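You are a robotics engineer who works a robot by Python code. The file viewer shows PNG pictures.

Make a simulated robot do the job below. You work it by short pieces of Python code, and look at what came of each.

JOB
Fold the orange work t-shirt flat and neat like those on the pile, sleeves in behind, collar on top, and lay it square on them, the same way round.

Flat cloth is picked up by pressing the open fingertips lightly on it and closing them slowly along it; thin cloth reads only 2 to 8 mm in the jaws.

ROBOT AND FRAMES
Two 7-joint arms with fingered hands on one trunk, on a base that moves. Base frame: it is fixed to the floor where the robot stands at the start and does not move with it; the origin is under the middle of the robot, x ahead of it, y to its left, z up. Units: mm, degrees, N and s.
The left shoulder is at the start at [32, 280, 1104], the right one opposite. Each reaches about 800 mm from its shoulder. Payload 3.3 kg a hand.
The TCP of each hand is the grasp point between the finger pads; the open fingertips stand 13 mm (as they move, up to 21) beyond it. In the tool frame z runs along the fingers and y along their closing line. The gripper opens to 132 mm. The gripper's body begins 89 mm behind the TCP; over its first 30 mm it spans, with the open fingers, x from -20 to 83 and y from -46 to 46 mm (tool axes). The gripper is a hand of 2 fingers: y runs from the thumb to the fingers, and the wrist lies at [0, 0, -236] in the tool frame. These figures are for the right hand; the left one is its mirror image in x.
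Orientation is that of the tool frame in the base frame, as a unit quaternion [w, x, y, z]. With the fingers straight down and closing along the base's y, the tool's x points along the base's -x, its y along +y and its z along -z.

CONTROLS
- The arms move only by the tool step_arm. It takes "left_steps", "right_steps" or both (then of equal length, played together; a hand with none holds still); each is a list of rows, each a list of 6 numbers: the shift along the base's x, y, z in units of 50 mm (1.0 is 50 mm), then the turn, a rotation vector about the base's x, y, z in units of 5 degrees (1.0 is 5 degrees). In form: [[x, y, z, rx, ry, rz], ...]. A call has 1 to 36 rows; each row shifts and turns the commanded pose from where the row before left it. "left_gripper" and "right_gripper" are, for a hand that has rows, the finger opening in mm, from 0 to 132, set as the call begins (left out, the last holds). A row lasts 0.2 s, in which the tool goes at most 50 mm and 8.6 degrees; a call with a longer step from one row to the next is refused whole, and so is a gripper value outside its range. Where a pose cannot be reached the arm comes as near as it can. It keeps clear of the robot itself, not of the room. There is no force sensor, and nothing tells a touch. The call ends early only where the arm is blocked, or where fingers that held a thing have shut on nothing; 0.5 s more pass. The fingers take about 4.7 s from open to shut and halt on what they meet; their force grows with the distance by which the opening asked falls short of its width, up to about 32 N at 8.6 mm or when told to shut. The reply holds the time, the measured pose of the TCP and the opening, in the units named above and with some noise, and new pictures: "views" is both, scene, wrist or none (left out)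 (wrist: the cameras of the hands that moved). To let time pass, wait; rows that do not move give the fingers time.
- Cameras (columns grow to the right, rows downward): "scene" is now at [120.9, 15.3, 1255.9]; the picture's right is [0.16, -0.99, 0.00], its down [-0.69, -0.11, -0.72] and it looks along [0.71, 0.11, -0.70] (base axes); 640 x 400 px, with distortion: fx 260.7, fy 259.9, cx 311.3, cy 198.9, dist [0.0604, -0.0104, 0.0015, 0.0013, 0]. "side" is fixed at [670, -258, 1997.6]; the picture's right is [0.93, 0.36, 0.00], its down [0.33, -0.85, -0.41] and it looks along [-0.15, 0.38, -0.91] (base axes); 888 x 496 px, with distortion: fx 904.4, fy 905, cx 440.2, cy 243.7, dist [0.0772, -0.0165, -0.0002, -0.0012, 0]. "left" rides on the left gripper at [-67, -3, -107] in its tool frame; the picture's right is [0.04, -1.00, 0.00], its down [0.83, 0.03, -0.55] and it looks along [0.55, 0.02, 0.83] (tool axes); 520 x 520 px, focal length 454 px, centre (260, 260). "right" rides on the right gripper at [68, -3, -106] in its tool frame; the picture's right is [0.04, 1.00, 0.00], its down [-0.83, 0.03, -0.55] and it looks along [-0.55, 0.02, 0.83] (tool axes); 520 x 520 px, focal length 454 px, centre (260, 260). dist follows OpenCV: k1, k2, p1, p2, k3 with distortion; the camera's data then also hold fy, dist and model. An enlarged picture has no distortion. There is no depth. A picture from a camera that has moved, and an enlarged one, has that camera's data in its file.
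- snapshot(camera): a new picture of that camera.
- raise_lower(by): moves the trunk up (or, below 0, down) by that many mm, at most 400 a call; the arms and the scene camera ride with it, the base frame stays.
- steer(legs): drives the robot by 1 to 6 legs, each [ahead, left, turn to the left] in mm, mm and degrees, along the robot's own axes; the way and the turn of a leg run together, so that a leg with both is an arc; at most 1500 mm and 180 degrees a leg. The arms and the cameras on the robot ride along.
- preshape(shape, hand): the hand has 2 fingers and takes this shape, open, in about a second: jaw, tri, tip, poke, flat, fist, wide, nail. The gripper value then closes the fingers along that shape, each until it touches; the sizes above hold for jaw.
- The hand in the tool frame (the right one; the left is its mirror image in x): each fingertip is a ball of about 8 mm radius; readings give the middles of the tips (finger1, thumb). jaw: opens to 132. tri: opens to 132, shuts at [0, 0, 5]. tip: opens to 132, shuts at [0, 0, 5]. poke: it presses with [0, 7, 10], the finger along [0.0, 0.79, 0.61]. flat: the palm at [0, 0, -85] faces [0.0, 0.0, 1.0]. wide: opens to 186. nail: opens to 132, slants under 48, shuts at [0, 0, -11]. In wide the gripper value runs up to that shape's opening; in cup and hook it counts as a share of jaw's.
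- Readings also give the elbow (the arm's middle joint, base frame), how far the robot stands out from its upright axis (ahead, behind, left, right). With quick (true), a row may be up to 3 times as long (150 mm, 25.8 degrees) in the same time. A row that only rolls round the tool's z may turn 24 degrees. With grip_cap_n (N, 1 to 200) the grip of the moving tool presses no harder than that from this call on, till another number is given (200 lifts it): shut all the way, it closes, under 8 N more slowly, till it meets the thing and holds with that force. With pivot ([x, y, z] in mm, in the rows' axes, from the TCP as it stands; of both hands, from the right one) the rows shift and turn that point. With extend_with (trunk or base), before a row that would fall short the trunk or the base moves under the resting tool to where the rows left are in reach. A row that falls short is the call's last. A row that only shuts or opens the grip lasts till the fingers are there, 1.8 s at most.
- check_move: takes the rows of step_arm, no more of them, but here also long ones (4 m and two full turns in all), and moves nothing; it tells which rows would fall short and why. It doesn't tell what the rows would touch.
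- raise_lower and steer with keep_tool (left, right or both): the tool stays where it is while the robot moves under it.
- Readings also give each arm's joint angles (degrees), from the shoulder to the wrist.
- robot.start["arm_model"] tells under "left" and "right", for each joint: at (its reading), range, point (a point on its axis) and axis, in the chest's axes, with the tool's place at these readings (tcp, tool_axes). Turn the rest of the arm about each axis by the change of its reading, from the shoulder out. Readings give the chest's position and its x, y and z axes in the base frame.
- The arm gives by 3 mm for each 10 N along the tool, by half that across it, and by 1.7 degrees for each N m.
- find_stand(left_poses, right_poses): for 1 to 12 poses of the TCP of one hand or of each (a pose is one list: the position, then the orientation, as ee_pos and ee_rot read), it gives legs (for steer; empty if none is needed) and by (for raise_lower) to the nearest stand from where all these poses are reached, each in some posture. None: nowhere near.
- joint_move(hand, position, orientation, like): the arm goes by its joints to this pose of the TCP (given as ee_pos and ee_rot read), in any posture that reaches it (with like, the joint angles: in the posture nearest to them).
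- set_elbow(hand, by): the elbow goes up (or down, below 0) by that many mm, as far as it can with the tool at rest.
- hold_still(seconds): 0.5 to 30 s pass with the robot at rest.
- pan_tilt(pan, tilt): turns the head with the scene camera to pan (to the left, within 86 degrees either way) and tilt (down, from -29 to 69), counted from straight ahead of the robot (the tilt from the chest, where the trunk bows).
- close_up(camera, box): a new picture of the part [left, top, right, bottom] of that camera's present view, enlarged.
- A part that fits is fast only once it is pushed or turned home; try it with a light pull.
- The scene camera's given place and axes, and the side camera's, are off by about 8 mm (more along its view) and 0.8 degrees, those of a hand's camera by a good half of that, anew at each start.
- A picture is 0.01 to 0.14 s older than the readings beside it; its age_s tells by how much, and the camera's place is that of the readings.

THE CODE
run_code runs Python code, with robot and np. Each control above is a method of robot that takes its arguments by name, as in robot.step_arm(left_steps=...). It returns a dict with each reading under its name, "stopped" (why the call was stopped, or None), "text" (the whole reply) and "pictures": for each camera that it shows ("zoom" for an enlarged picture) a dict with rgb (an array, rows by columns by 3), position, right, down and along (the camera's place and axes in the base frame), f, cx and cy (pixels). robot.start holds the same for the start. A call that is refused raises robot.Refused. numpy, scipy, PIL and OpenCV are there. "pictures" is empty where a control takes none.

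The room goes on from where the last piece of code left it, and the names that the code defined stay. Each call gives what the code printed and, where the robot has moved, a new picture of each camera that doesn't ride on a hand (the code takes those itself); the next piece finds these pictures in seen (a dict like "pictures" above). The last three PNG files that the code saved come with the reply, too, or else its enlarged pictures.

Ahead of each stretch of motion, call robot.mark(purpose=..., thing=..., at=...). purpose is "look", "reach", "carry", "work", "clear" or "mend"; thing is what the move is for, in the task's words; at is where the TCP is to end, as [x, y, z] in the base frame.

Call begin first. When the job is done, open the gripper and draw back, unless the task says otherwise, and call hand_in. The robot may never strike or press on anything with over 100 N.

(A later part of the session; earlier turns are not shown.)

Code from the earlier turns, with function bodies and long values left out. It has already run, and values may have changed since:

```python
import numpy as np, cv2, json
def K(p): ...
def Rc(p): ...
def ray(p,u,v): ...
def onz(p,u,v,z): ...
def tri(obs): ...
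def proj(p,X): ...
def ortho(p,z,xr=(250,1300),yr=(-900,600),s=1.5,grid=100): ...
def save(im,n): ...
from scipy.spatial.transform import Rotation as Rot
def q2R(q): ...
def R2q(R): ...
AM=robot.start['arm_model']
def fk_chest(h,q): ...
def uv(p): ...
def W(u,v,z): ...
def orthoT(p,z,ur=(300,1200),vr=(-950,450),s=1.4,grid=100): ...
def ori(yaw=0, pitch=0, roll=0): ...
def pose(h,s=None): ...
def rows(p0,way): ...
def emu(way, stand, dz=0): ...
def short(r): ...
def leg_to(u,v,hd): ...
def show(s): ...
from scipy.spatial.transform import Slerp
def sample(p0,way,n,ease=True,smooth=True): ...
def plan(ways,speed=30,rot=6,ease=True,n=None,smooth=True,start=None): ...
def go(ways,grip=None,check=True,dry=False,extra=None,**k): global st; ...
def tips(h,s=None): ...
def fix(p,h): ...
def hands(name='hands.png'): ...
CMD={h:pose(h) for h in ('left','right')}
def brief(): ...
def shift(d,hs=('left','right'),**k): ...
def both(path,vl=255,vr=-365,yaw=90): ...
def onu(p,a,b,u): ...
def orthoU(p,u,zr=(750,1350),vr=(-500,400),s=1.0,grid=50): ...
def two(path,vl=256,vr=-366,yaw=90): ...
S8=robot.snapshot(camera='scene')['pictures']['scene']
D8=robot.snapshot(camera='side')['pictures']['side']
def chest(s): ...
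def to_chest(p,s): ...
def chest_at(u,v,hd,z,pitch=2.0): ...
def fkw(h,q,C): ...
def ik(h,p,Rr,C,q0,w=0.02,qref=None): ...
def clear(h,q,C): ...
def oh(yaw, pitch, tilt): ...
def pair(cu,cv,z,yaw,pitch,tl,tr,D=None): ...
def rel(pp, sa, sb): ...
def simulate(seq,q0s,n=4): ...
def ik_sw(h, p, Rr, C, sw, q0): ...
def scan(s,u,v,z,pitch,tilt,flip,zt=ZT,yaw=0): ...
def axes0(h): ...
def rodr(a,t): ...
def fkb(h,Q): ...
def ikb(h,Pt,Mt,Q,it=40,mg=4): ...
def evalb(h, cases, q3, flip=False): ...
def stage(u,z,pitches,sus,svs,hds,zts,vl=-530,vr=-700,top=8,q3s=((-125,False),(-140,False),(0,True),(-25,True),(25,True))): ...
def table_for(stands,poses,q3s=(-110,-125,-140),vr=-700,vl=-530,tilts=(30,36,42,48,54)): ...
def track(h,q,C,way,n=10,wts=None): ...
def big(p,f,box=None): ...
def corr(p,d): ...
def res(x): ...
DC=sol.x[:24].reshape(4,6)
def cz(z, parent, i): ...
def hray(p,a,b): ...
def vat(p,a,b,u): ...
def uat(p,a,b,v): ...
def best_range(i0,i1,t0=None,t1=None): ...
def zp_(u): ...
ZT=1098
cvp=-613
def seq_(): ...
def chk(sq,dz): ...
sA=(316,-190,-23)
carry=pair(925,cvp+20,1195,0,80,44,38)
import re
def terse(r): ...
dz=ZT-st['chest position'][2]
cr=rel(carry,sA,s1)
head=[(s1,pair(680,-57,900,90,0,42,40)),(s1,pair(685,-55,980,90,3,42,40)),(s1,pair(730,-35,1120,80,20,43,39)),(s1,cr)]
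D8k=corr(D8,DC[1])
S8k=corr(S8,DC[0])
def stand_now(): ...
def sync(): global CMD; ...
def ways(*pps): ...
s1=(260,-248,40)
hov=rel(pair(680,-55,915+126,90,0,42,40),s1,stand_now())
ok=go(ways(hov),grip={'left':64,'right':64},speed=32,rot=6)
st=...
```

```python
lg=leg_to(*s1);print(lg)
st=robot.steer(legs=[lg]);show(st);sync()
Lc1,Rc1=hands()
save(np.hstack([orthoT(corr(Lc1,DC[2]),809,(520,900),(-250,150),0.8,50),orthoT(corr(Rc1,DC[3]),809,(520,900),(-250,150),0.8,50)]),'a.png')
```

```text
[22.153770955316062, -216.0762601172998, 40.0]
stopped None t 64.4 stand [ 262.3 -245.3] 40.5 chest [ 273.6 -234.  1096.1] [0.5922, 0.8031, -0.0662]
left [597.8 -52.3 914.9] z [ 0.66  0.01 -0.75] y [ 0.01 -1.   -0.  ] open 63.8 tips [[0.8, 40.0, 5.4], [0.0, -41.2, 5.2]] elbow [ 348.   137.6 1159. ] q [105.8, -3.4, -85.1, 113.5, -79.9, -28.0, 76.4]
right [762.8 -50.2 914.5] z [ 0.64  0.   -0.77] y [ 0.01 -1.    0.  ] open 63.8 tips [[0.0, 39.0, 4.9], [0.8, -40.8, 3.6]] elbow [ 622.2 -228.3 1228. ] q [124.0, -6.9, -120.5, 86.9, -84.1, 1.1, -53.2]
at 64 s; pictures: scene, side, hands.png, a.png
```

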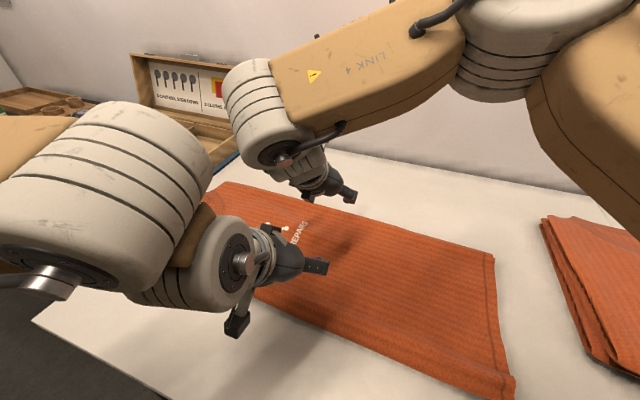

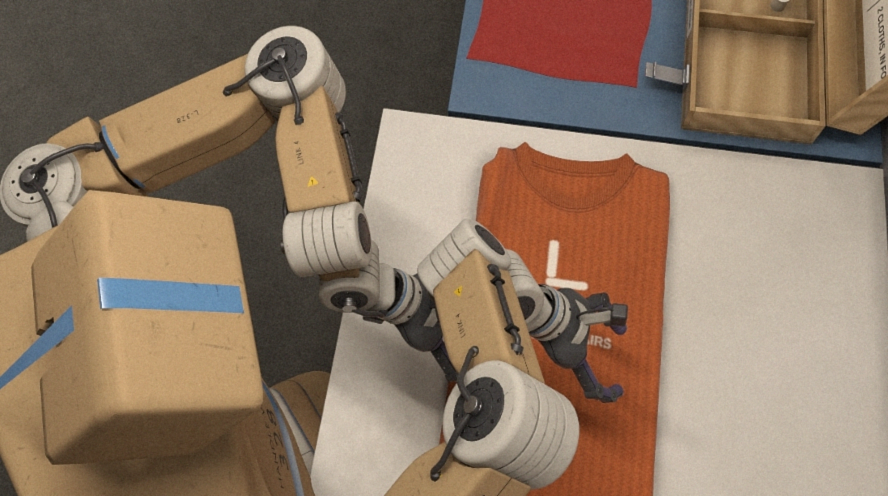

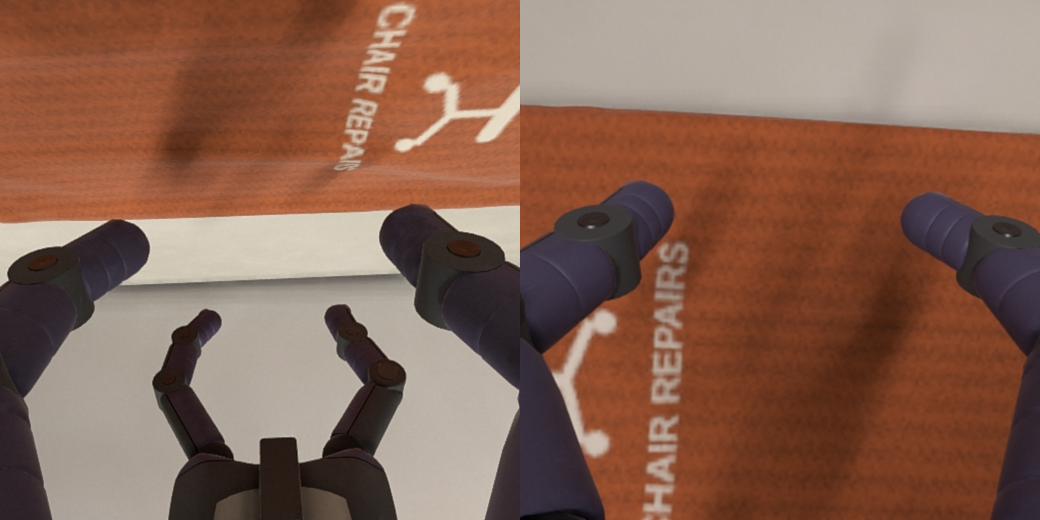

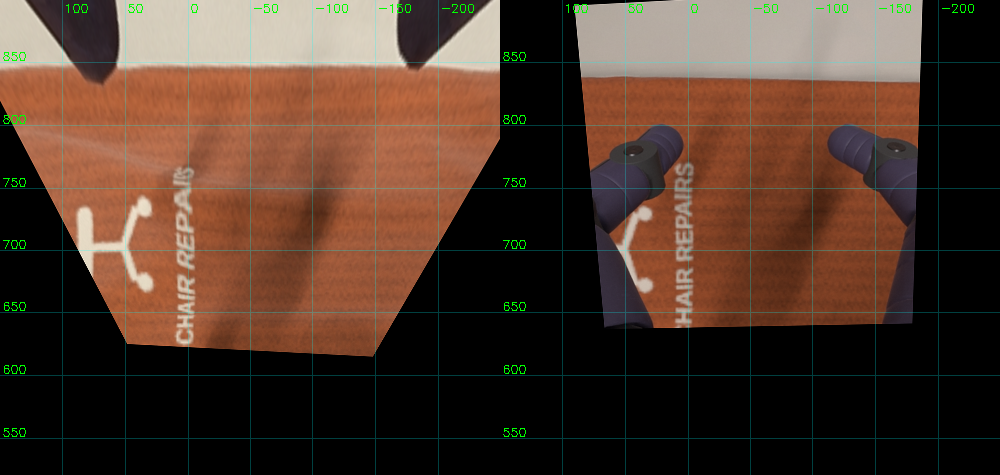

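```python
robot.mark(purpose='reach',thing='the orange t-shirt at its half line',at=W(593,-53,817).tolist())
go(ways(pair(676,-54,818.5,89.2,0,42,40)),speed=20);brief()
Lc2,Rc2=hands()
```

```text
left cmd [593.  -52.8 818.5] is [592.5 -52.3 819. ] open 63.8 tips [[0.8, 40.0, 5.4], [0.0, -41.2, 5.2]] ; right cmd [759.  -55.2 818.5] is [758.4 -55.1 818.8] open 63.8 tips [[0.0, 39.0, 4.9], [0.8, -40.8, 3.6]] None
at 66 s; pictures: scene, side, hands.png
```

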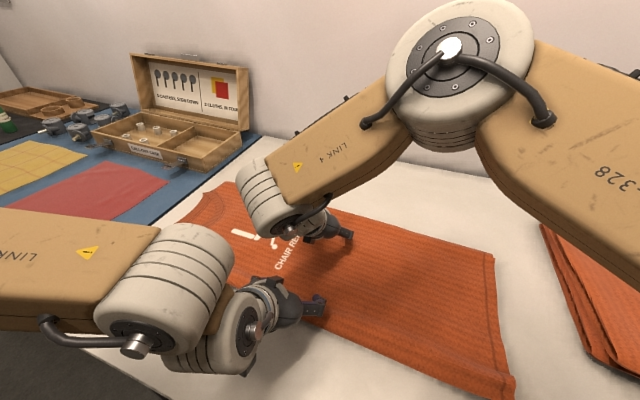

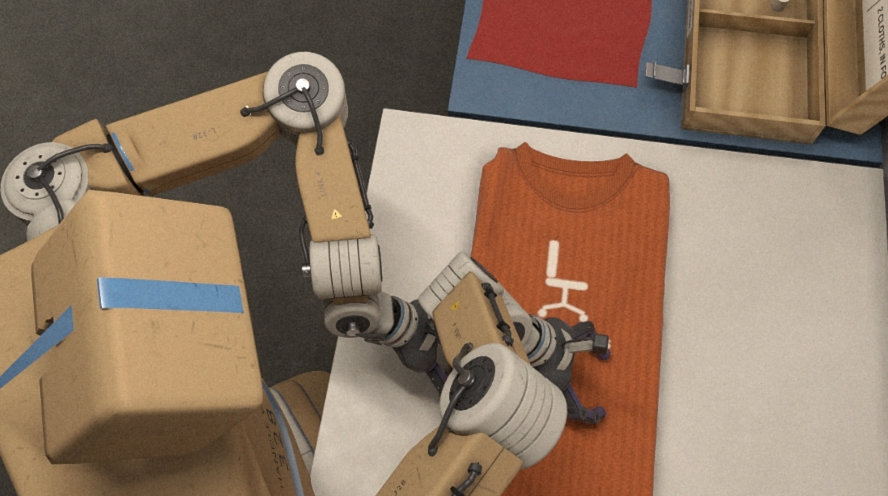

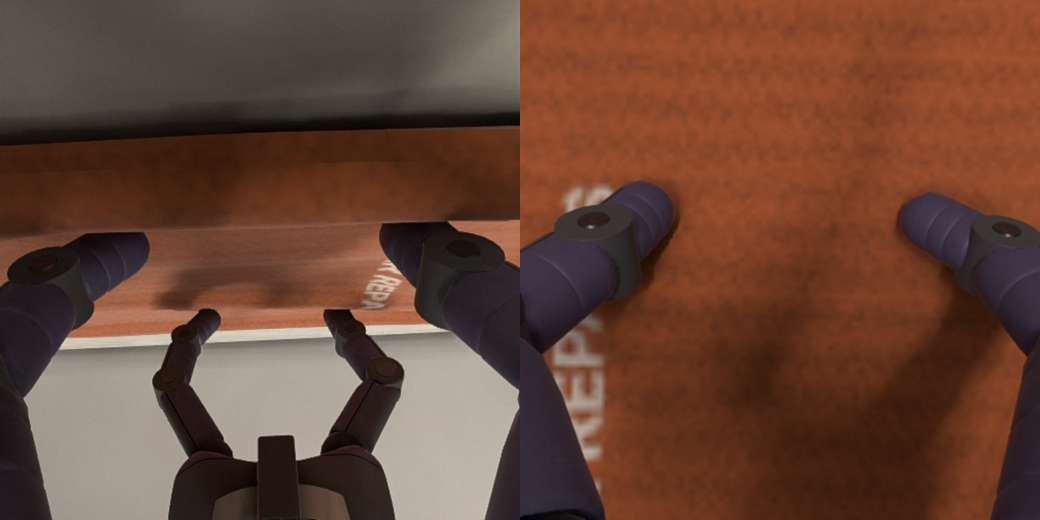

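```python
shift((0,0,-3.2),check=False);brief()
```

```text
left cmd [593.  -52.8 815.3] is [592.3 -52.3 816.2] open 64.2 tips [[0.8, 40.0, 5.4], [0.0, -41.2, 5.2]] ; right cmd [759.  -55.2 815.3] is [758.5 -55.5 815.9] open 64.2 tips [[0.0, 39.0, 4.9], [0.8, -40.8, 3.6]] None
at 67 s; pictures: scene, side
```

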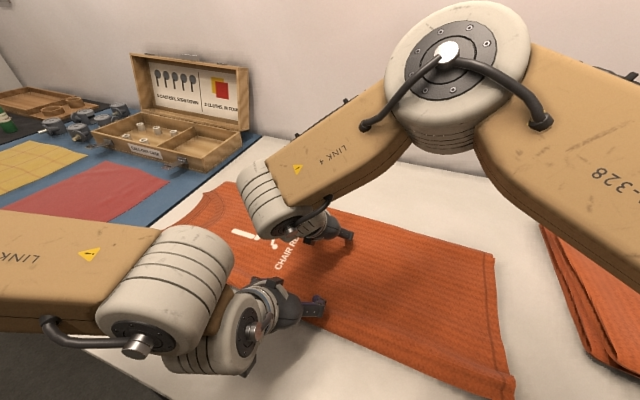

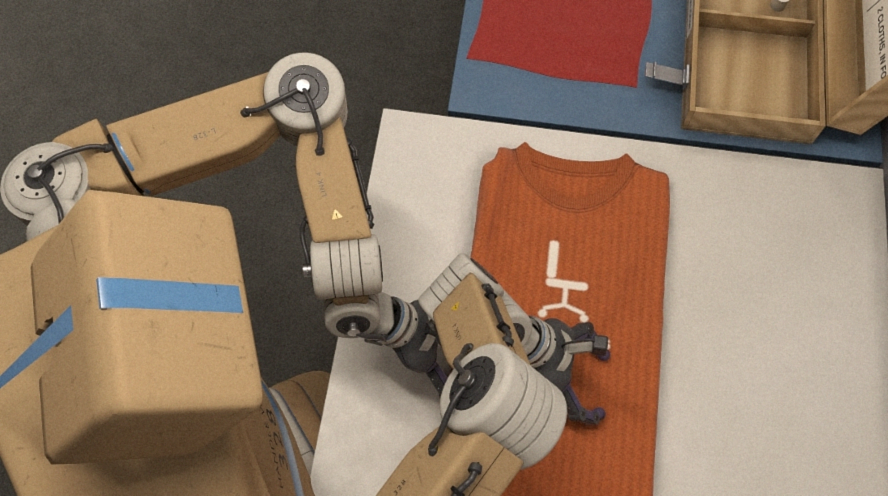

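```python
robot.mark(purpose='work',thing='pinch the orange t-shirt on its half line',at=W(593,-53,814).tolist())
shift({'left':(0,0,-1.5),'right':(0,0,-2.0)},check=False);brief()
st=robot.step_arm(left_steps=[[0]*6]*3,right_steps=[[0]*6]*3,left_gripper=0,right_gripper=0);brief();print(st['t'])
Lc3,Rc3=hands()
```

```text
left cmd [593.  -52.8 813.8] is [592.4 -52.8 815.5] open 64.2 tips [[0.8, 40.0, 5.4], [0.0, -41.2, 5.2]] ; right cmd [759.  -55.2 813.3] is [758.2 -54.9 815. ] open 63.8 tips [[0.0, 39.0, 4.9], [-1.0, -39.6, 5.6]] None
left cmd [593.  -52.8 813.8] is [592.9 -52.5 814.9] open 16.0 tips [[-0.8, 23.2, 2.8], [0.2, 1.3, 2.3]] ; right cmd [759.  -55.2 813.3] is [758.7 -55.5 815.3] open 5.7 tips [[0.6, 15.2, 4.0], [-0.3, -3.7, 4.0]] None
71.3
at 71 s; pictures: scene, side, hands.png
```

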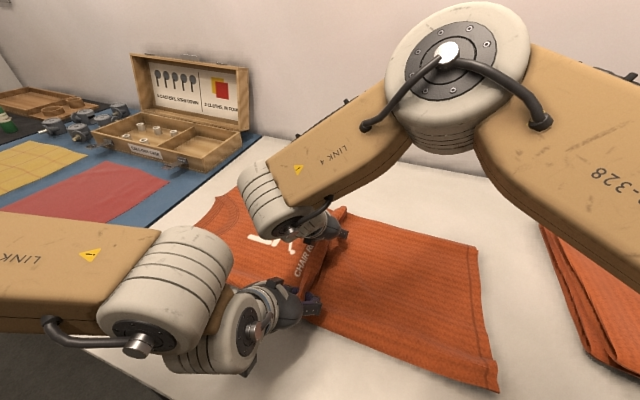

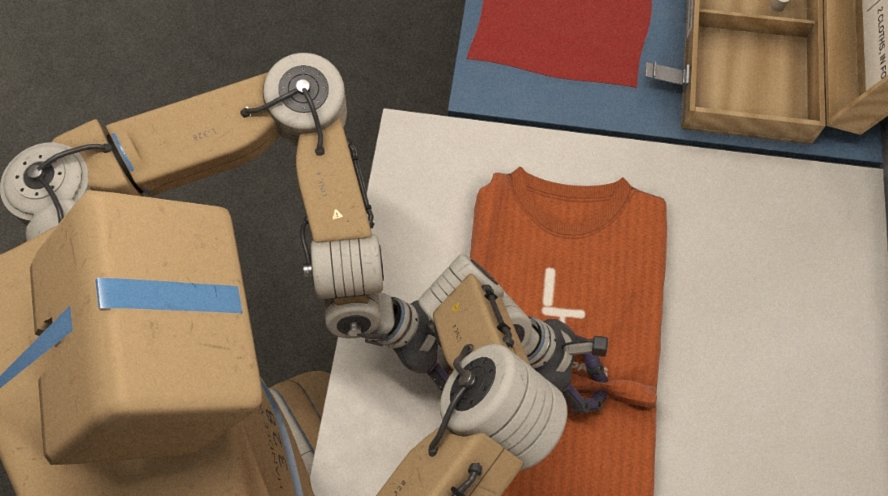

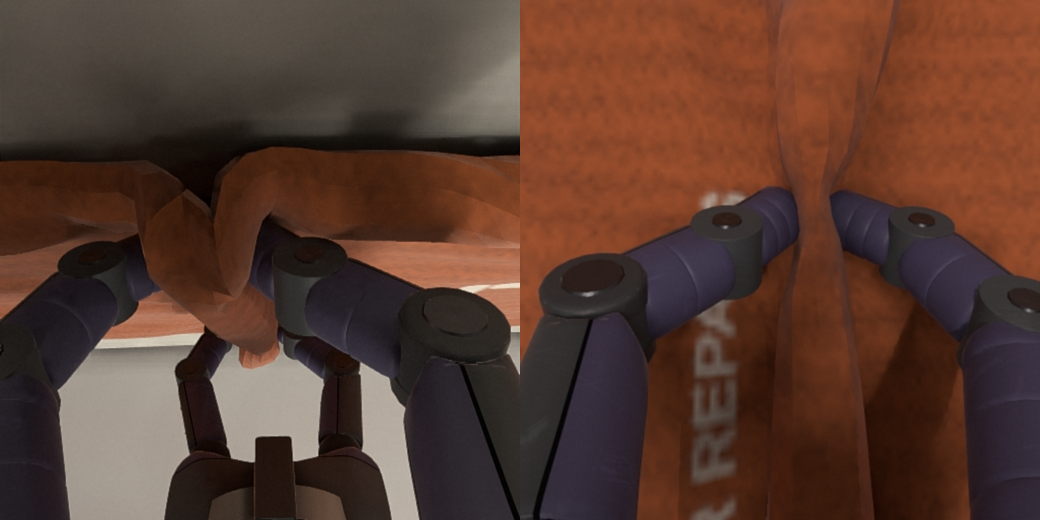

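```python
s1=stand_now();cvp=-613.5
sA=(316,-190,-23);carry=pair(925,cvp+20,1195,0,80,44,38);cr=rel(carry,sA,s1)
def chk2(sq):
    wl=[];wr=[]
    for s,pp in sq:
        wl+=emu([pp['left']],s,0);wr+=emu([pp['right']],s,0)
    return terse(robot.check_move(left_steps=rows(CMD['left'],wl),right_steps=rows(CMD['right'],wr)))
tail=[(sA,pair(962,cvp,1150,0,90,45,35)),(sA,pair(895,cvp,1067,0,80,46,46))]
for m in (pair(730,-35,1120,80,20,43,39),pair(740,-15,1120,88,25,43,39),pair(750,-30,1120,82,25,43,39)):
    print(chk2([(s1,pair(676,-54,860,89.2,0,42,40)),(s1,pair(682,-52,950,89.2,2,42,40)),(s1,m),(s1,cr)]+tail))
robot.mark(purpose='work',thing='lift the orange t-shirt by its half line so it folds in two',at=W(598,-52,950).tolist())
go(ways(pair(676,-54,860,89.2,0,42,40),pair(682,-52,950,89.2,2,42,40)),speed=18);show(st)
Lc4,Rc4=hands()
```

```text
OK
OK
OK
stopped None t 73.9 stand [ 262.3 -245.3] 40.5 chest [ 273.3 -233.9 1095.9] [0.5922, 0.8031, -0.0661]
left [599.2 -50.1 950.3] z [ 0.67  0.02 -0.74] y [-0.01 -1.   -0.03] open 14.1 tips [[-0.8, 23.2, 2.8], [0.2, 1.3, 2.3]] elbow [ 330.2  127.5 1221. ] q [119.3, -2.5, -90.4, 114.1, -70.6, -19.1, 77.6]
right [764.4 -53.7 950.2] z [ 0.64  0.01 -0.76] y [-0.01 -1.   -0.03] open 5.3 tips [[0.6, 15.2, 4.0], [-0.3, -3.7, 4.0]] elbow [ 593.2 -242.  1273. ] q [135.5, -8.9, -128.9, 91.3, -73.7, 11.0, -49.7]
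at 74 s; pictures: scene, side, hands.png
```

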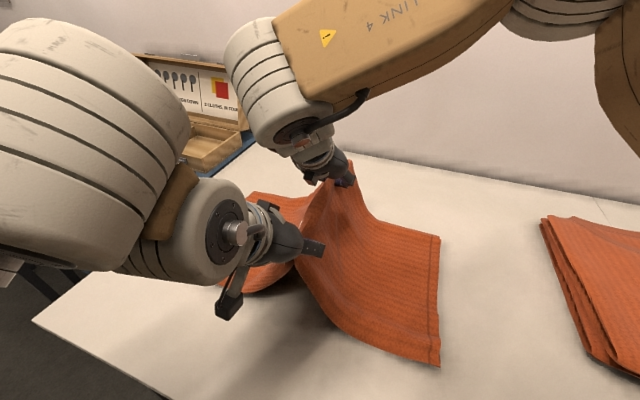

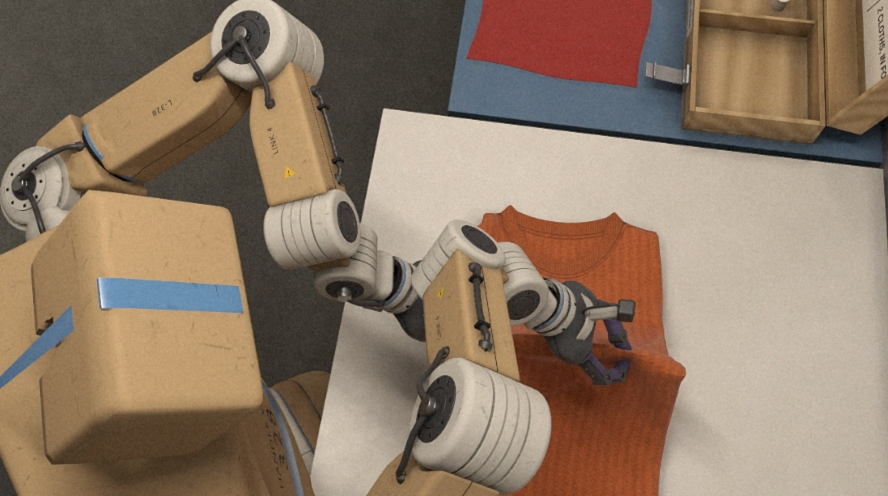

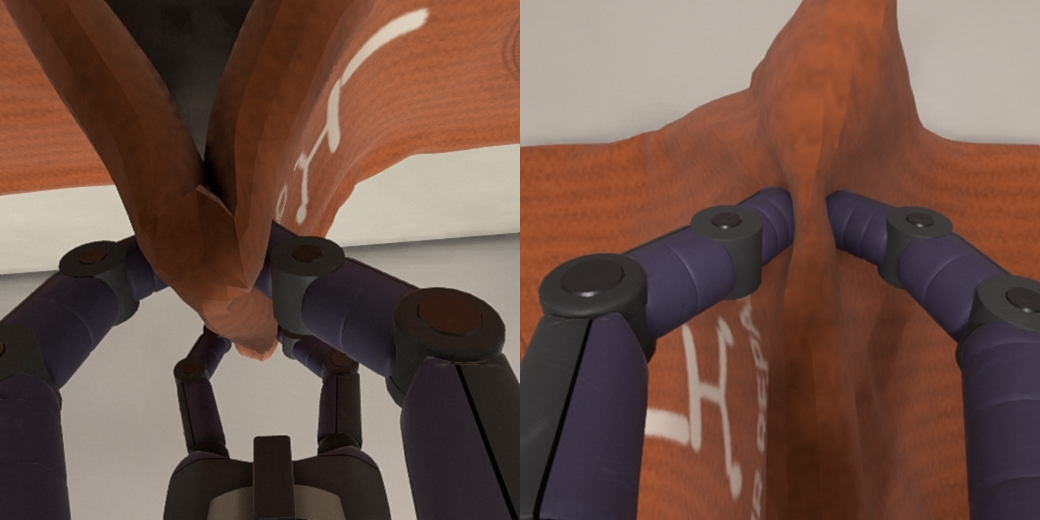

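```python
robot.mark(purpose='work',thing='lift the orange t-shirt so its halves hang back to back',at=cr['left'][0].tolist())
go(ways(pair(700,-45,1050,86,10,42,40),pair(740,-28,1135,82,25,43,39),cr),speed=20,rot=4);show(st)
Lc5,Rc5=hands()
```

```text
stopped None t 80.8 stand [ 262.3 -245.3] 40.5 chest [ 274.6 -233.4 1095.9] [0.5922, 0.803, -0.0672]
left [ 820.8  157.1 1194. ] z [ 0.94  0.32 -0.12] y [-0.08 -0.16 -0.98] open 11.0 tips [[0.4, 22.5, 3.2], [-0.2, 2.3, 3.4]] elbow [ 330.4   93.5 1249. ] q [129.1, -8.6, -120.1, 56.6, -26.4, -18.3, -26.8]
right [ 969.7   82.4 1195.3] z [ 0.9   0.42 -0.14] y [-0.08 -0.15 -0.99] open 5.7 tips [[-0.5, 14.4, 4.1], [-0.3, -3.7, 4.0]] elbow [ 638.4 -246.5 1235. ] q [125.4, -2.2, -124.6, 42.8, -47.5, -24.5, -36.3]
at 81 s; pictures: scene, side, hands.png
```

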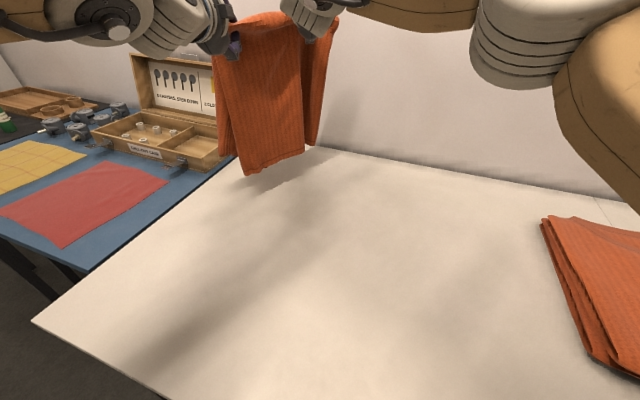

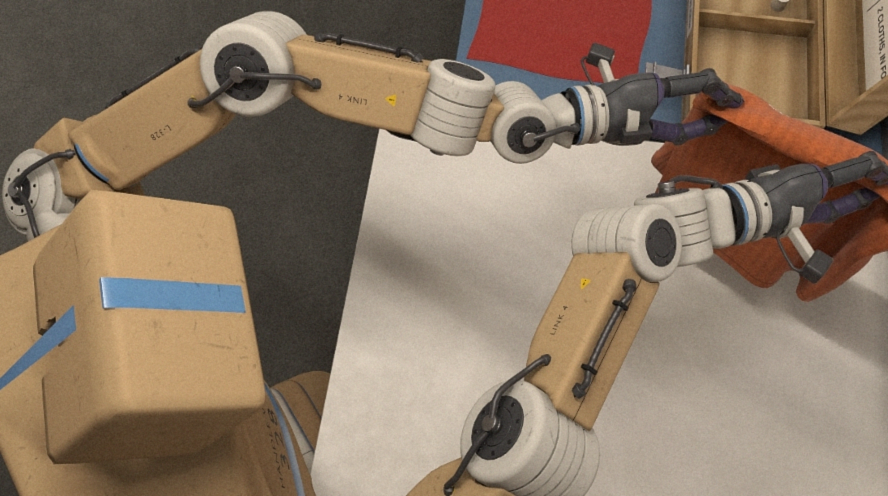

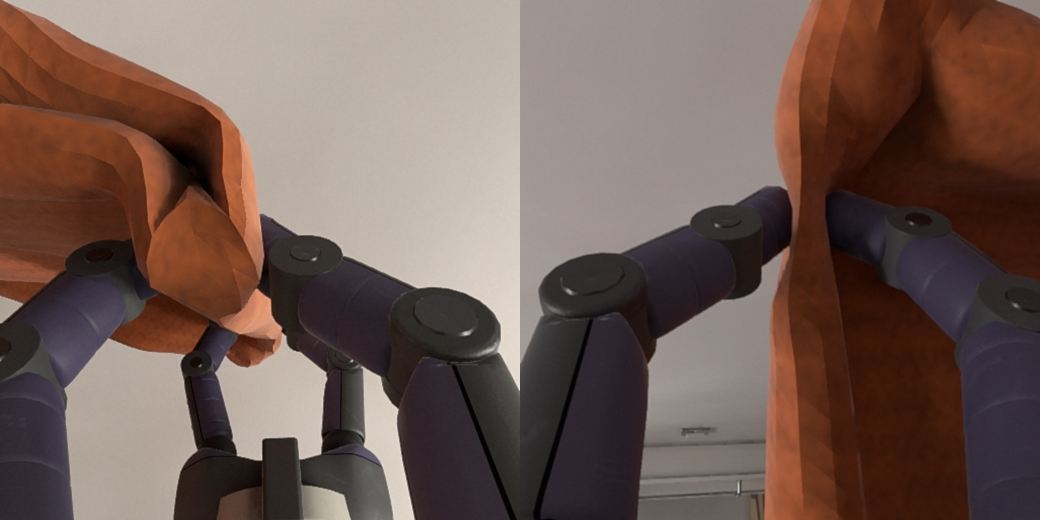

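```python
za=robot.close_up(camera='scene',box=[170,0,390,200])['pictures']['zoom'];save(za['rgb'],'a.png')
zb=robot.close_up(camera='side',box=[620,60,888,330])['pictures']['zoom'];save(zb['rgb'],'b.png')
Sa=robot.snapshot(camera='scene')['pictures']['scene'];Da=robot.snapshot(camera='side')['pictures']['side']
print(za['rgb'].shape,zb['rgb'].shape)
```

```text
(397, 640, 3) (498, 888, 3)
at 82 s; pictures: a.png, b.png
```

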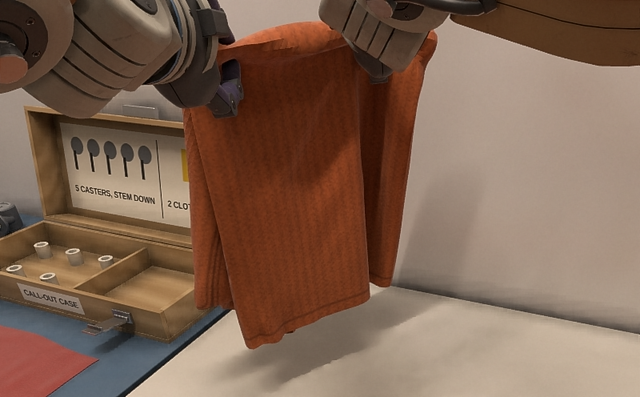

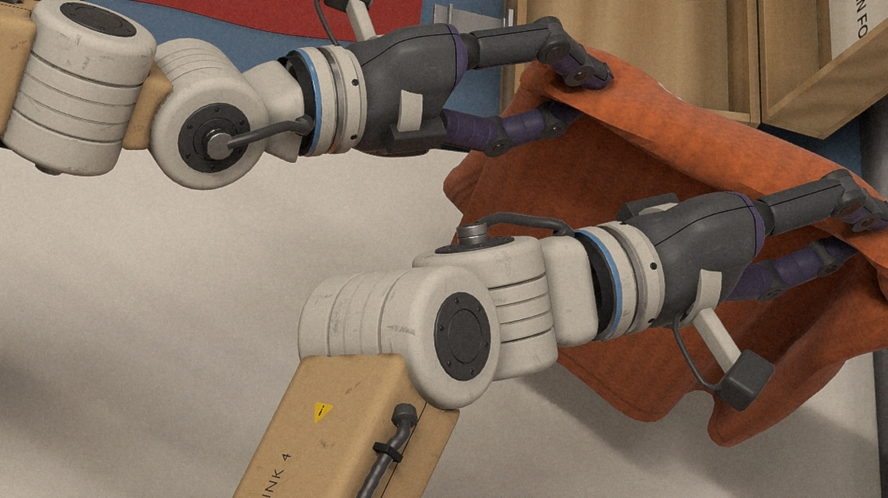

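```python
zak=cz(za,Sa,0);zbk=cz(zb,Da,1)
def loc(X):
    pl,pr=pose('left')[0],pose('right')[0];a=pr-pl;a[2]=0;a/=np.linalg.norm(a);b=np.cross([0,0,1],a);d=X-pl
    return np.array([d@a,d@b,d[2]]).round()
for n,o in {'hem left':[(zak,248,347),(zbk,445,185)],'wave front':[(zak,367,298),(zbk,645,421)],'hem right':[(zak,385,287),(zbk,725,445)]}.items():
    X,e=tri(o);print(n,loc(X),e,uv(X))
for n,px in {'shoulder L':(200,308),'sl2':(228,308),'collar tip':(291,333),'top right':(436,37),'left mid':(186,110),'right mid':(412,160)}.items():
    o,w=ray(zak,*px);print(n,[loc(o+w*t).tolist() for t in (560,620,680,740,800)])
```

```text
hem left [ -41.   50. -316.] [34.4, 34.4] [806.3 220.8 878.4]
wave front [ 146.  -11. -305.] [1.1, 1.1] [946.4  81.8 888.9]
hem right [ 202.   14. -319.] [2.4, 2.4] [1007.4   78.9  875. ]
shoulder L [[-91.0, -39.0, -216.0], [-73.0, 11.0, -245.0], [-56.0, 60.0, -274.0], [-38.0, 110.0, -302.0], [-21.0, 159.0, -331.0]]
sl2 [[-67.0, -50.0, -220.0], [-47.0, -2.0, -249.0], [-27.0, 46.0, -278.0], [-7.0, 95.0, -308.0], [13.0, 143.0, -337.0]]
collar tip [[-23.0, -91.0, -248.0], [2.0, -47.0, -281.0], [27.0, -3.0, -313.0], [52.0, 41.0, -346.0], [76.0, 85.0, -378.0]]
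top right [[145.0, -114.0, -3.0], [188.0, -72.0, -9.0], [231.0, -30.0, -15.0], [274.0, 11.0, -21.0], [316.0, 53.0, -27.0]]
left mid [[-44.0, 6.0, -53.0], [-21.0, 60.0, -65.0], [2.0, 115.0, -76.0], [24.0, 169.0, -87.0], [47.0, 224.0, -99.0]]
right mid [[120.0, -115.0, -100.0], [160.0, -73.0, -116.0], [200.0, -32.0, -133.0], [240.0, 9.0, -149.0], [280.0, 51.0, -166.0]]
at 82 s; pictures: none, as the robot has not moved
```

```python
def bright(im,g=0.7): return np.clip((im/255.)**g*255,0,255).astype(np.uint8)
zc=robot.close_up(camera='scene',box=[205,110,335,190])['pictures']['zoom'];save(bright(zc['rgb']),'a.png')
zd=robot.close_up(camera='scene',box=[205,0,345,88])['pictures']['zoom'];save(bright(zd['rgb']),'b.png')
```

```text
at 82 s; pictures: a.png, b.png
```

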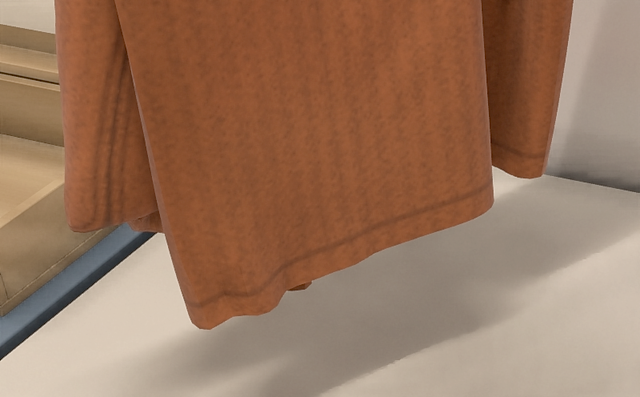

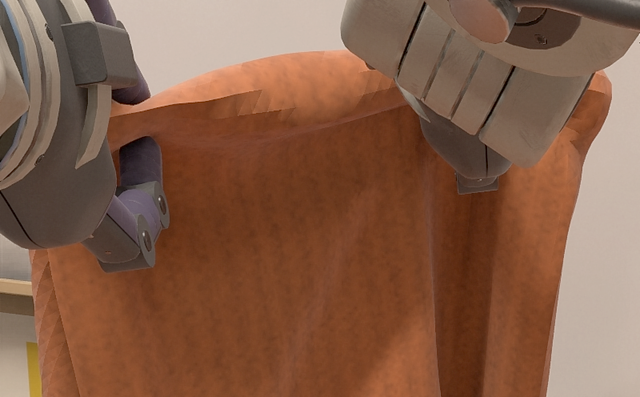

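```python
DD=172;cvp=-614
def chk1(h,sq):
    w=[]
    for s,pp in sq: w+=emu([pp[h]],s,0)
    return terse(robot.check_move(**{h+'_steps':rows(CMD[h],w)}))
def maxu(h,s,t,p=90):
    lo,hi=940,1020
    while hi-lo>3:
        m=(lo+hi)/2
        if chk1(h,[(s,pair(m,cvp,1143,0,p,t,t))])=='OK': lo=m
        else: hi=m
    return lo
for s in [(318,-190,-23),(318,-205,-22),(318,-220,-21),(318,-220,-23),(318,-235,-22)]:
    print(s,'L',[maxu('left',s,t) for t in (42,50)],'R',[maxu('right',s,t) for t in (26,34)])
```

```text
(318, -190, -23) L [997.5, 1002.5] R [995.0, 987.5]
(318, -205, -22) L [1007.5, 1012.5] R [1005.0, 995.0]
(318, -220, -21) L [1017.5, 1017.5] R [1012.5, 1000.0]
(318, -220, -23) L [1017.5, 1017.5] R [1002.5, 992.5]
(318, -235, -22) L [1017.5, 1017.5] R [1010.0, 997.5]
at 82 s; pictures: scene, side
```

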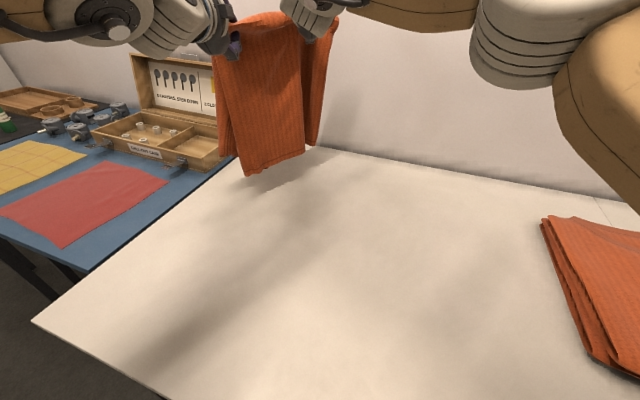

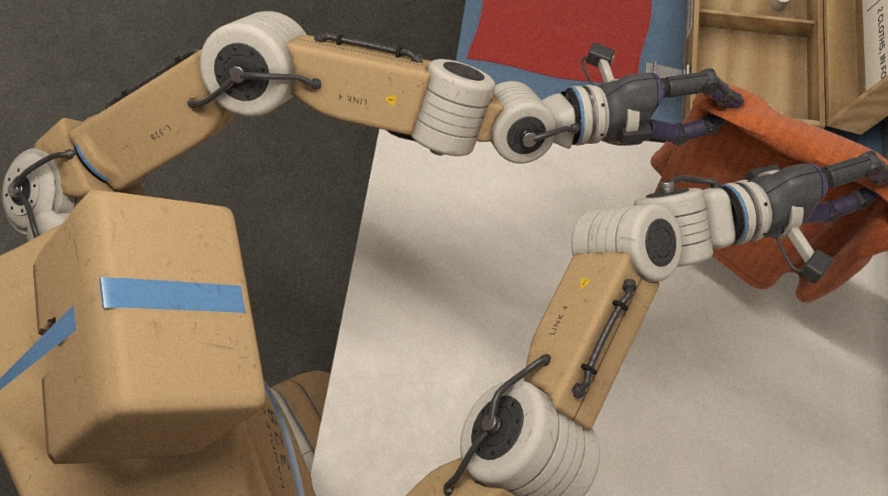

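```python
ZT=1096
def chest_at(u,v,hd,z,pitch=None):
    A=(Rot.from_euler('z',13.3+hd,degrees=True)*Rot.from_euler('y',3.85,degrees=True)).as_matrix()
    o=Rot.from_euler('z',13.3+hd,degrees=True).apply([17,1,0]);return W(u,v,z)+o,A
print([uv(fkw(h,st[h+'_joint angles'],chest_at(*s1,ZT))[0])-uv(st[h+'_ee_pos']) for h in ('left','right')])
def sim2(seq,q0,h='right',n=3,prev=None):
    q=np.array(q0,float)
    for s,pp in seq:
        C=chest_at(*s,ZT)
        if prev is None: steps=[(C,pp[h])]
        elif prev[0]!=s and prev[1] is pp:
            steps=[(chest_at(*(np.array(prev[0])+(np.array(s)-prev[0])*t),ZT),pp[h]) for t in np.linspace(0,1,n+1)[1:]]
        else:
            a=rel(prev[1],prev[0],s)[h];sl=Slerp([0,1],Rot.concatenate([a[1],pp[h][1]]))
            steps=[(C,(a[0]+(pp[h][0]-a[0])*t,sl(t))) for t in np.linspace(0,1,n+1)[1:]]
        em=0;cm={}
        for C_,(p,S) in steps:
            q,e=ik(h,p,S,C_,q,w=0.05);em=max(em,e)
            for k,v in clear(h,q,C_).items(): cm[k]=min(cm.get(k,1e9),v)
        pts=fkw(h,q,C)[2]
        print('  ',s,uv(pp[h][0]).round(),'err',round(em,1),'q',q.round().astype(int).tolist(),'elb',uv(pts[3]).round(),{k:cm[k] for k in ('post','board','table')})
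        prev=(s,pp)
sA=(316,-192,-22.5);sB=(308,-125,-28);sC=(290,-105,-39)
p0=pair(940,cvp+15,1195,0,82,44,37);p1=pair(985,cvp,1150,0,88,45,33);p2=pair(925,cvp,1090,0,80,45,42);p3=pair(835,cvp,1000,0,68,46,46);p4=pair(690,cvp,862,0,52,46,46)
sq=[(sA,p0),(sA,p1),(sA,p2),(sB,p2),(sB,p3),(sC,p3),(sC,p4)]
for h in ('right','left'): sim2(sq,st[h+'_joint angles'],h)
print(chk2(sq))
```

```text
[array([-3.8, -1.6,  3.5]), array([-3.1, -1.2,  3.5])]
   (316, -192, -22.5) [ 940. -685. 1195.] err 0.0 q [122, -3, -126, 36, -43, -23, -39] elb [ 497. -528. 1218.] {'post': 51, 'board': 51, 'table': 261}
   (316, -192, -22.5) [ 985. -700. 1150.] err 1.2 q [104, -7, -107, 12, -18, -24, -68] elb [ 524. -517. 1138.] {'post': 51, 'board': 51, 'table': 256}
   (316, -192, -22.5) [ 925. -700. 1090.] err 0.1 q [107, 7, -105, 50, -39, -51, -54] elb [ 500. -583. 1158.] {'post': -2, 'board': 3, 'table': 256}
   (308, -125, -28) [ 925. -700. 1090.] err 4.9 q [95, -7, -76, 12, -4, -34, -108] elb [ 487. -469. 1111.] {'post': 28, 'board': 34, 'table': 246}
   (308, -125, -28) [ 835. -700. 1000.] err 0.1 q [84, 20, -75, 66, -15, -67, -104] elb [ 420. -584. 1054.] {'post': 9, 'board': 77, 'table': 180}
   (290, -105, -39) [ 835. -700. 1000.] err 11.5 q [88, -15, -69, 12, -1, -36, -124] elb [ 415. -440. 1078.] {'post': 36, 'board': 92, 'table': 180}
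   (290, -105, -39) [ 690. -700.  862.] err 0.1 q [68, 20, -73, 75, -6, -67, -124] elb [ 293. -564.  980.] {'post': 40, 'board': 139, 'table': 58}
   (316, -192, -22.5) [ 940. -513. 1195.] err 0.0 q [126, -11, -123, 50, -22, -16, -30] elb [ 652. -112. 1234.] {'post': 333, 'board': 341, 'table': 232}
   (316, -192, -22.5) [ 985. -528. 1150.] err 0.0 q [112, -17, -131, 30, -9, -12, -38] elb [ 660. -143. 1164.] {'post': 340, 'board': 349, 'table': 232}
   (316, -192, -22.5) [ 925. -528. 1090.] err 0.0 q [117, -11, -125, 57, -17, -28, -29] elb [ 669. -120. 1192.] {'post': 317, 'board': 330, 'table': 232}
   (308, -125, -28) [ 925. -528. 1090.] err 0.1 q [109, -20, -127, 31, -19, -18, -33] elb [ 643. -123. 1149.] {'post': 317, 'board': 330, 'table': 232}
   (308, -125, -28) [ 835. -528. 1000.] err 0.0 q [109, -17, -119, 57, -28, -34, -20] elb [ 654. -112. 1155.] {'post': 268, 'board': 301, 'table': 180}
   (290, -105, -39) [ 835. -528. 1000.] err 0.0 q [111, -4, -120, 68, -32, -40, -16] elb [ 683. -119. 1168.] {'post': 268, 'board': 301, 'table': 180}
   (290, -105, -39) [ 690. -528.  862.] err 0.0 q [95, -13, -111, 72, -43, -53, 0] elb [ 650. -155. 1090.] {'post': 174, 'board': 294, 'table': 58}
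R:4, 6(lim8.0)
at 82 s; pictures: scene, side
```

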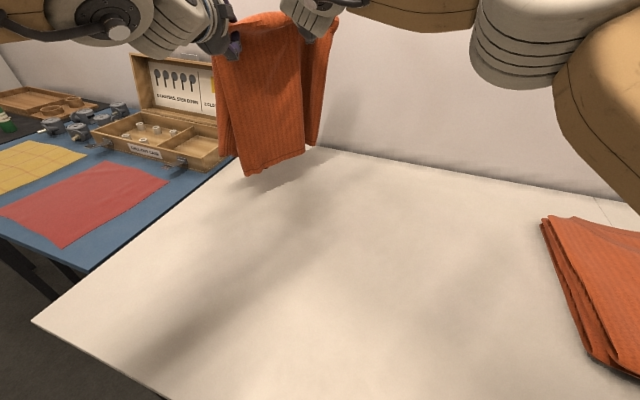

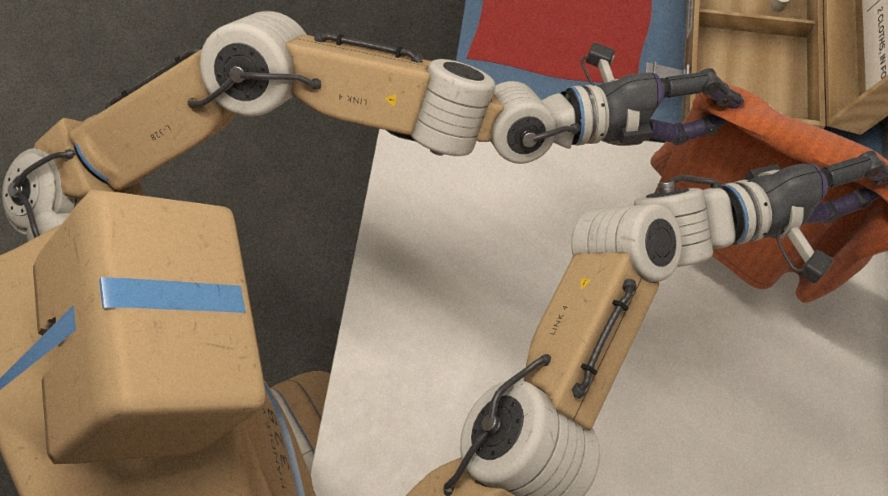

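```python
def leg_between(a,b):
    d=(W(b[0],b[1],0)-W(a[0],a[1],0))[:2];t=b[2]-a[2];ang=np.radians(13.3+a[2]+t/2);k=1/np.sinc(np.radians(t)/2/np.pi)
    return [float(k*(d[0]*np.cos(ang)+d[1]*np.sin(ang))),float(k*(-d[0]*np.sin(ang)+d[1]*np.cos(ang))),float(t)]
robot.mark(purpose='carry',thing='the folded orange t-shirt to the pile',at=W(925,-510,1195).tolist())
mid=(252,-200,-8);sA=(314,-192,-22.3)
st=robot.steer(legs=[leg_between(stand_now(),mid),leg_between(mid,sA)]);show(st);sync()
print(clear('right',st['right_joint angles'],chest(st)))
Lc6,Rc6=hands()
```

```text
stopped None t 86.1 stand [ 306.8 -190.2] -22.1 chest [ 328.  -198.2 1095.9] [0.9854, -0.1562, -0.0672]
left [ 926.1 -503.5 1194.8] z [ 0.72 -0.68 -0.12] y [-0.17 -0.   -0.98] open 11.4 tips [[0.4, 22.5, 3.2], [0.3, 3.4, 2.4]] elbow [ 643.8  -97.7 1249. ] q [129.1, -8.6, -120.0, 56.5, -26.5, -18.2, -26.9]
right [ 928.9 -669.6 1195.4] z [ 0.78 -0.61 -0.14] y [-0.18  0.   -0.98] open 5.7 tips [[-0.5, 14.4, 4.1], [-0.3, -3.7, 4.0]] elbow [ 485.3 -524.7 1234. ] q [125.2, -2.8, -124.6, 41.6, -47.8, -24.1, -36.6]
{'post': 52, 'board': 52, 'board2': 386, 'table': 262}
at 86 s; pictures: scene, side, hands.png
```

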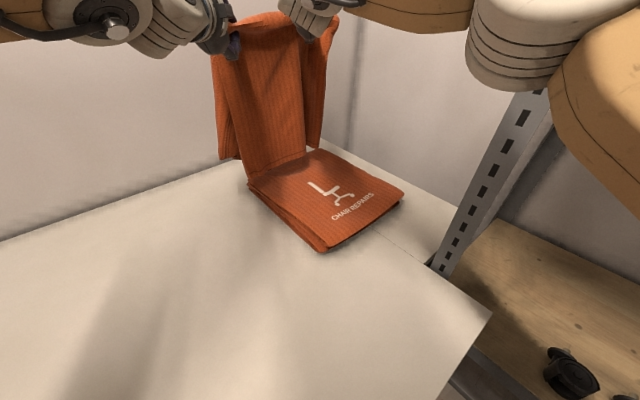

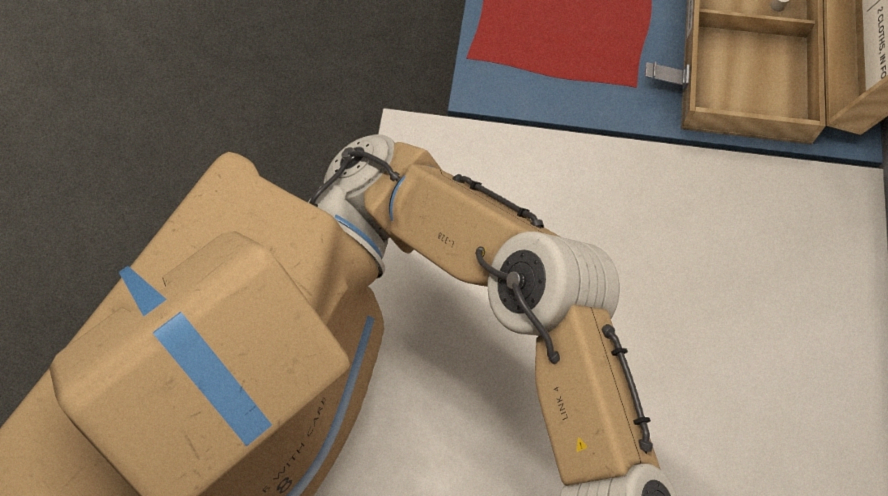

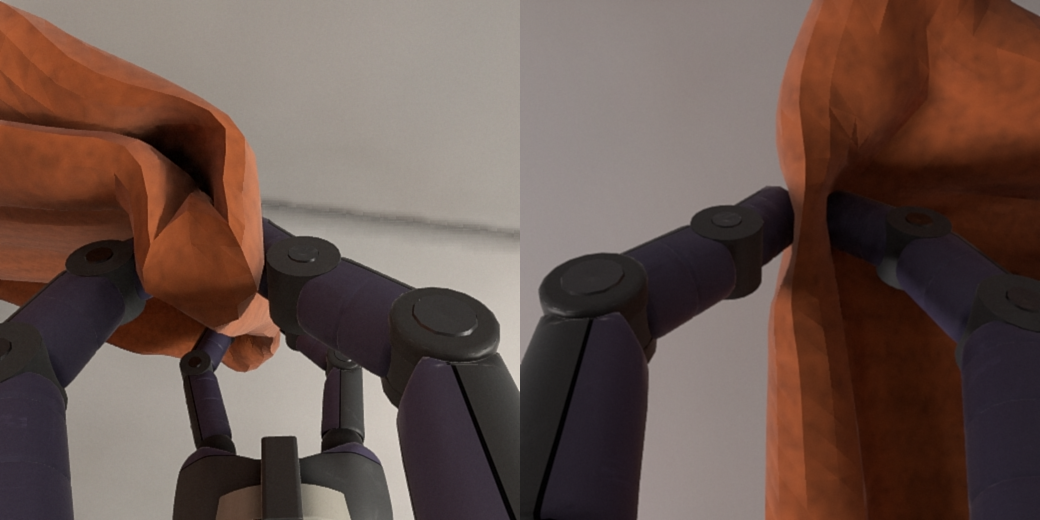

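```python
DD=174;cvp=-614
robot.mark(purpose='carry',thing='the folded orange t-shirt over the far edge of the pile',at=W(972,-527,1178).tolist())
go(ways(pair(972,cvp,1178,0.5,84,44,33)),speed=14,rot=3);show(st)
print(clear('right',st['right_joint angles'],chest(st)))
Lc6,Rc6=hands()
za=robot.close_up(camera='scene',box=[190,10,430,260])['pictures']['zoom'];save(bright(za['rgb']),'a.png')
```

```text
stopped None t 89.5 stand [ 306.8 -190.2] -22.1 chest [ 328.9 -199.1 1095.7] [0.9854, -0.1562, -0.0683]
left [ 973.  -529.1 1177.7] z [ 0.72 -0.69 -0.07] y [-0.1  -0.   -0.99] open 11.4 tips [[0.4, 22.5, 3.2], [0.3, 3.4, 2.4]] elbow [ 661.5 -135.8 1153. ] q [104.2, -13.9, -75.2, 28.3, -16.6, -23.3, -90.3]
right [ 976.1 -702.7 1178.3] z [ 0.84 -0.54 -0.09] y [-0.1   0.   -0.99] open 5.7 tips [[-0.5, 14.4, 4.1], [-0.3, -3.7, 4.0]] elbow [ 514.3 -515.1 1166. ] q [108.2, -5.7, -94.6, 10.8, -22.5, -24.1, -81.5]
{'post': 61, 'board': 64, 'board2': 385, 'table': 261}
at 90 s; pictures: scene, side, hands.png, a.png
```

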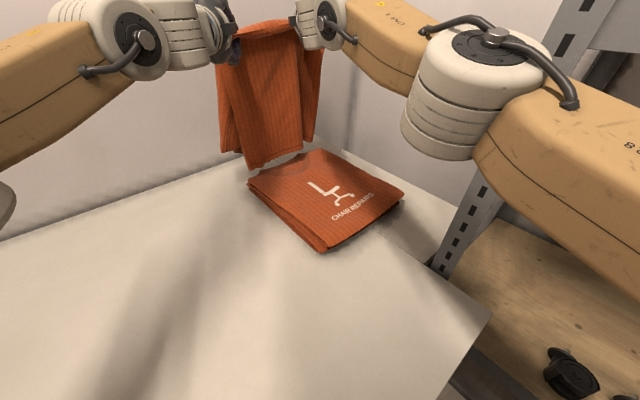

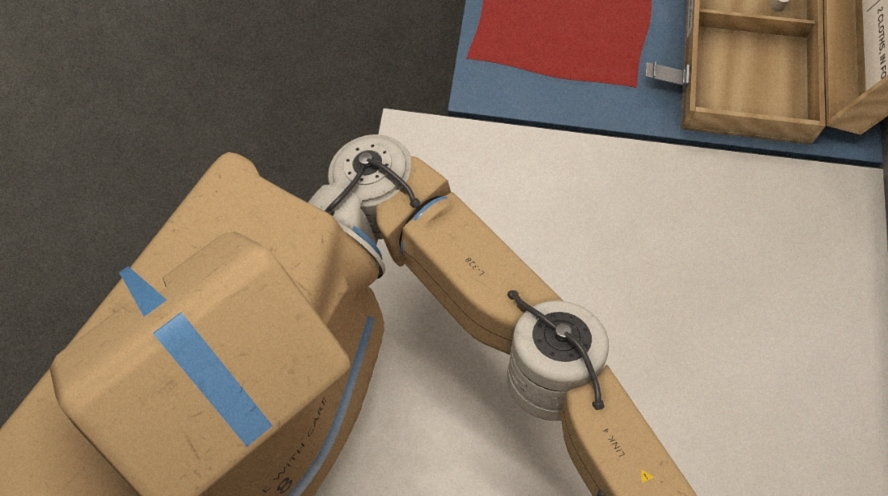

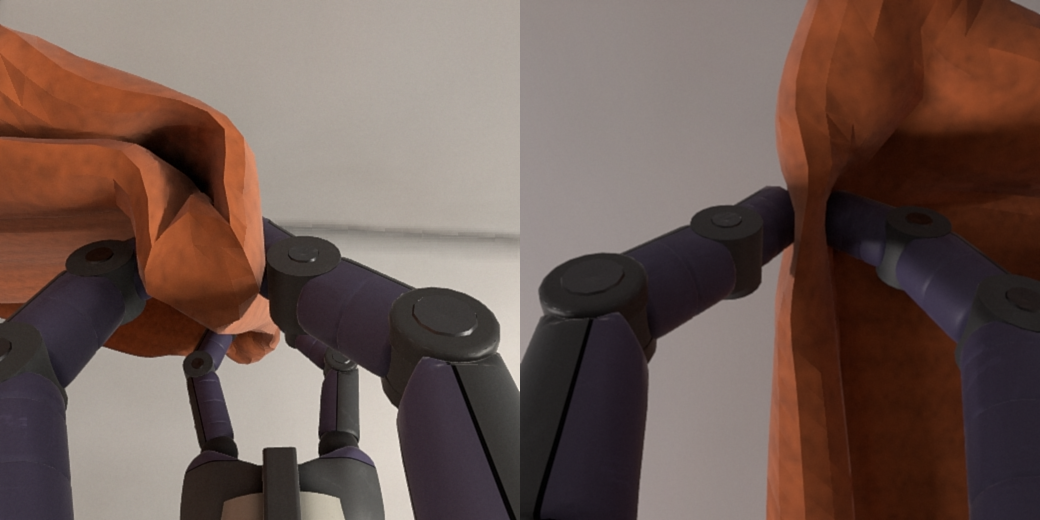

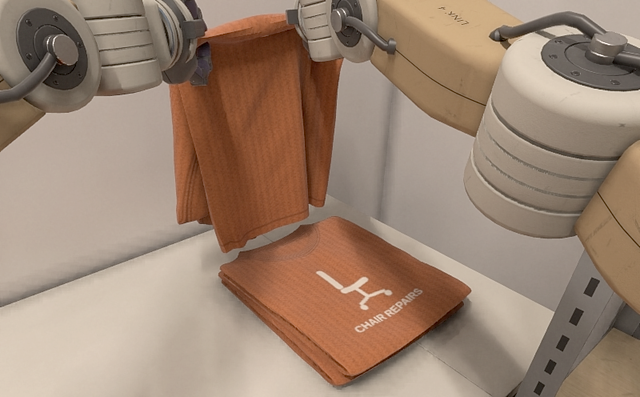

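```python
Sa=robot.snapshot(camera='scene')['pictures']['scene'];zak=cz(za,Sa,0)
for n,px in {'hem left':(222,251),'wave':(308,216),'hem right':(320,207),'shoulder L':(180,224)}.items():
    print(n,[uv(onz(zak,*px,z)).round().tolist() for z in (855,868,880,900)])
print('pile',uv(onz(zak,220,268,829)),uv(onz(zak,349,374,824)),uv(onz(zak,471,291,823)),uv(onz(zak,335,216,826)))
def wristdist(h,pp,s):
    c,A=chest_at(*s,ZT);sh=A@np.array(AM[h]['point'][1])+c;p,S=pp[h];return round(float(np.linalg.norm(p-236*S.as_matrix()[:,2]-sh)),1)
s=stand_now()
print('now',wristdist('right',CMD,s),wristdist('left',CMD,s))
s=(316,-192,-22.1)
for u,z,p,t in [(982,1178,84,33),(982,1150,86,33),(965,1135,84,40),(950,1122,82,44),(935,1107,80,48),(920,1092,80,48),(920,1092,72,48),(900,1072,66,48),(900,1072,50,48),(880,1052,50,48),(880,1052,35,48)]:
    print(u,z,p,t,wristdist('right',pair(u,cvp,z,0,p,44,t),s),wristdist('left',pair(u,cvp,z,0,p,44,t),s))
```

```text
hem left [[985.0, -511.0, 855.0], [966.0, -503.0, 868.0], [949.0, -495.0, 880.0], [921.0, -482.0, 900.0]]
wave [[985.0, -697.0, 855.0], [966.0, -682.0, 868.0], [949.0, -669.0, 880.0], [921.0, -646.0, 900.0]]
hem right [[998.0, -737.0, 855.0], [979.0, -722.0, 868.0], [961.0, -707.0, 880.0], [932.0, -682.0, 900.0]]
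shoulder L [[1114.0, -497.0, 855.0], [1092.0, -489.0, 868.0], [1070.0, -482.0, 880.0], [1035.0, -470.0, 900.0]]
pile [ 978.5 -499.   829. ] [ 670.4 -511.3  824. ] [ 669.5 -778.9  823. ] [ 990.8 -771.4  826. ]
now 563.5 561.8
982 1178 84 33 563.9 561.2
982 1150 86 33 558.0 555.8
965 1135 84 40 553.4 544.3
950 1122 82 44 547.6 534.7
935 1107 80 48 542.9 525.3
920 1092 80 48 527.2 515.5
920 1092 72 48 533.8 520.5
900 1072 66 48 519.5 512.3
900 1072 50 48 546.7 531.9
880 1052 50 48 524.4 517.3
880 1052 35 48 558.0 541.2
at 93 s; pictures: none, as the robot has not moved
```

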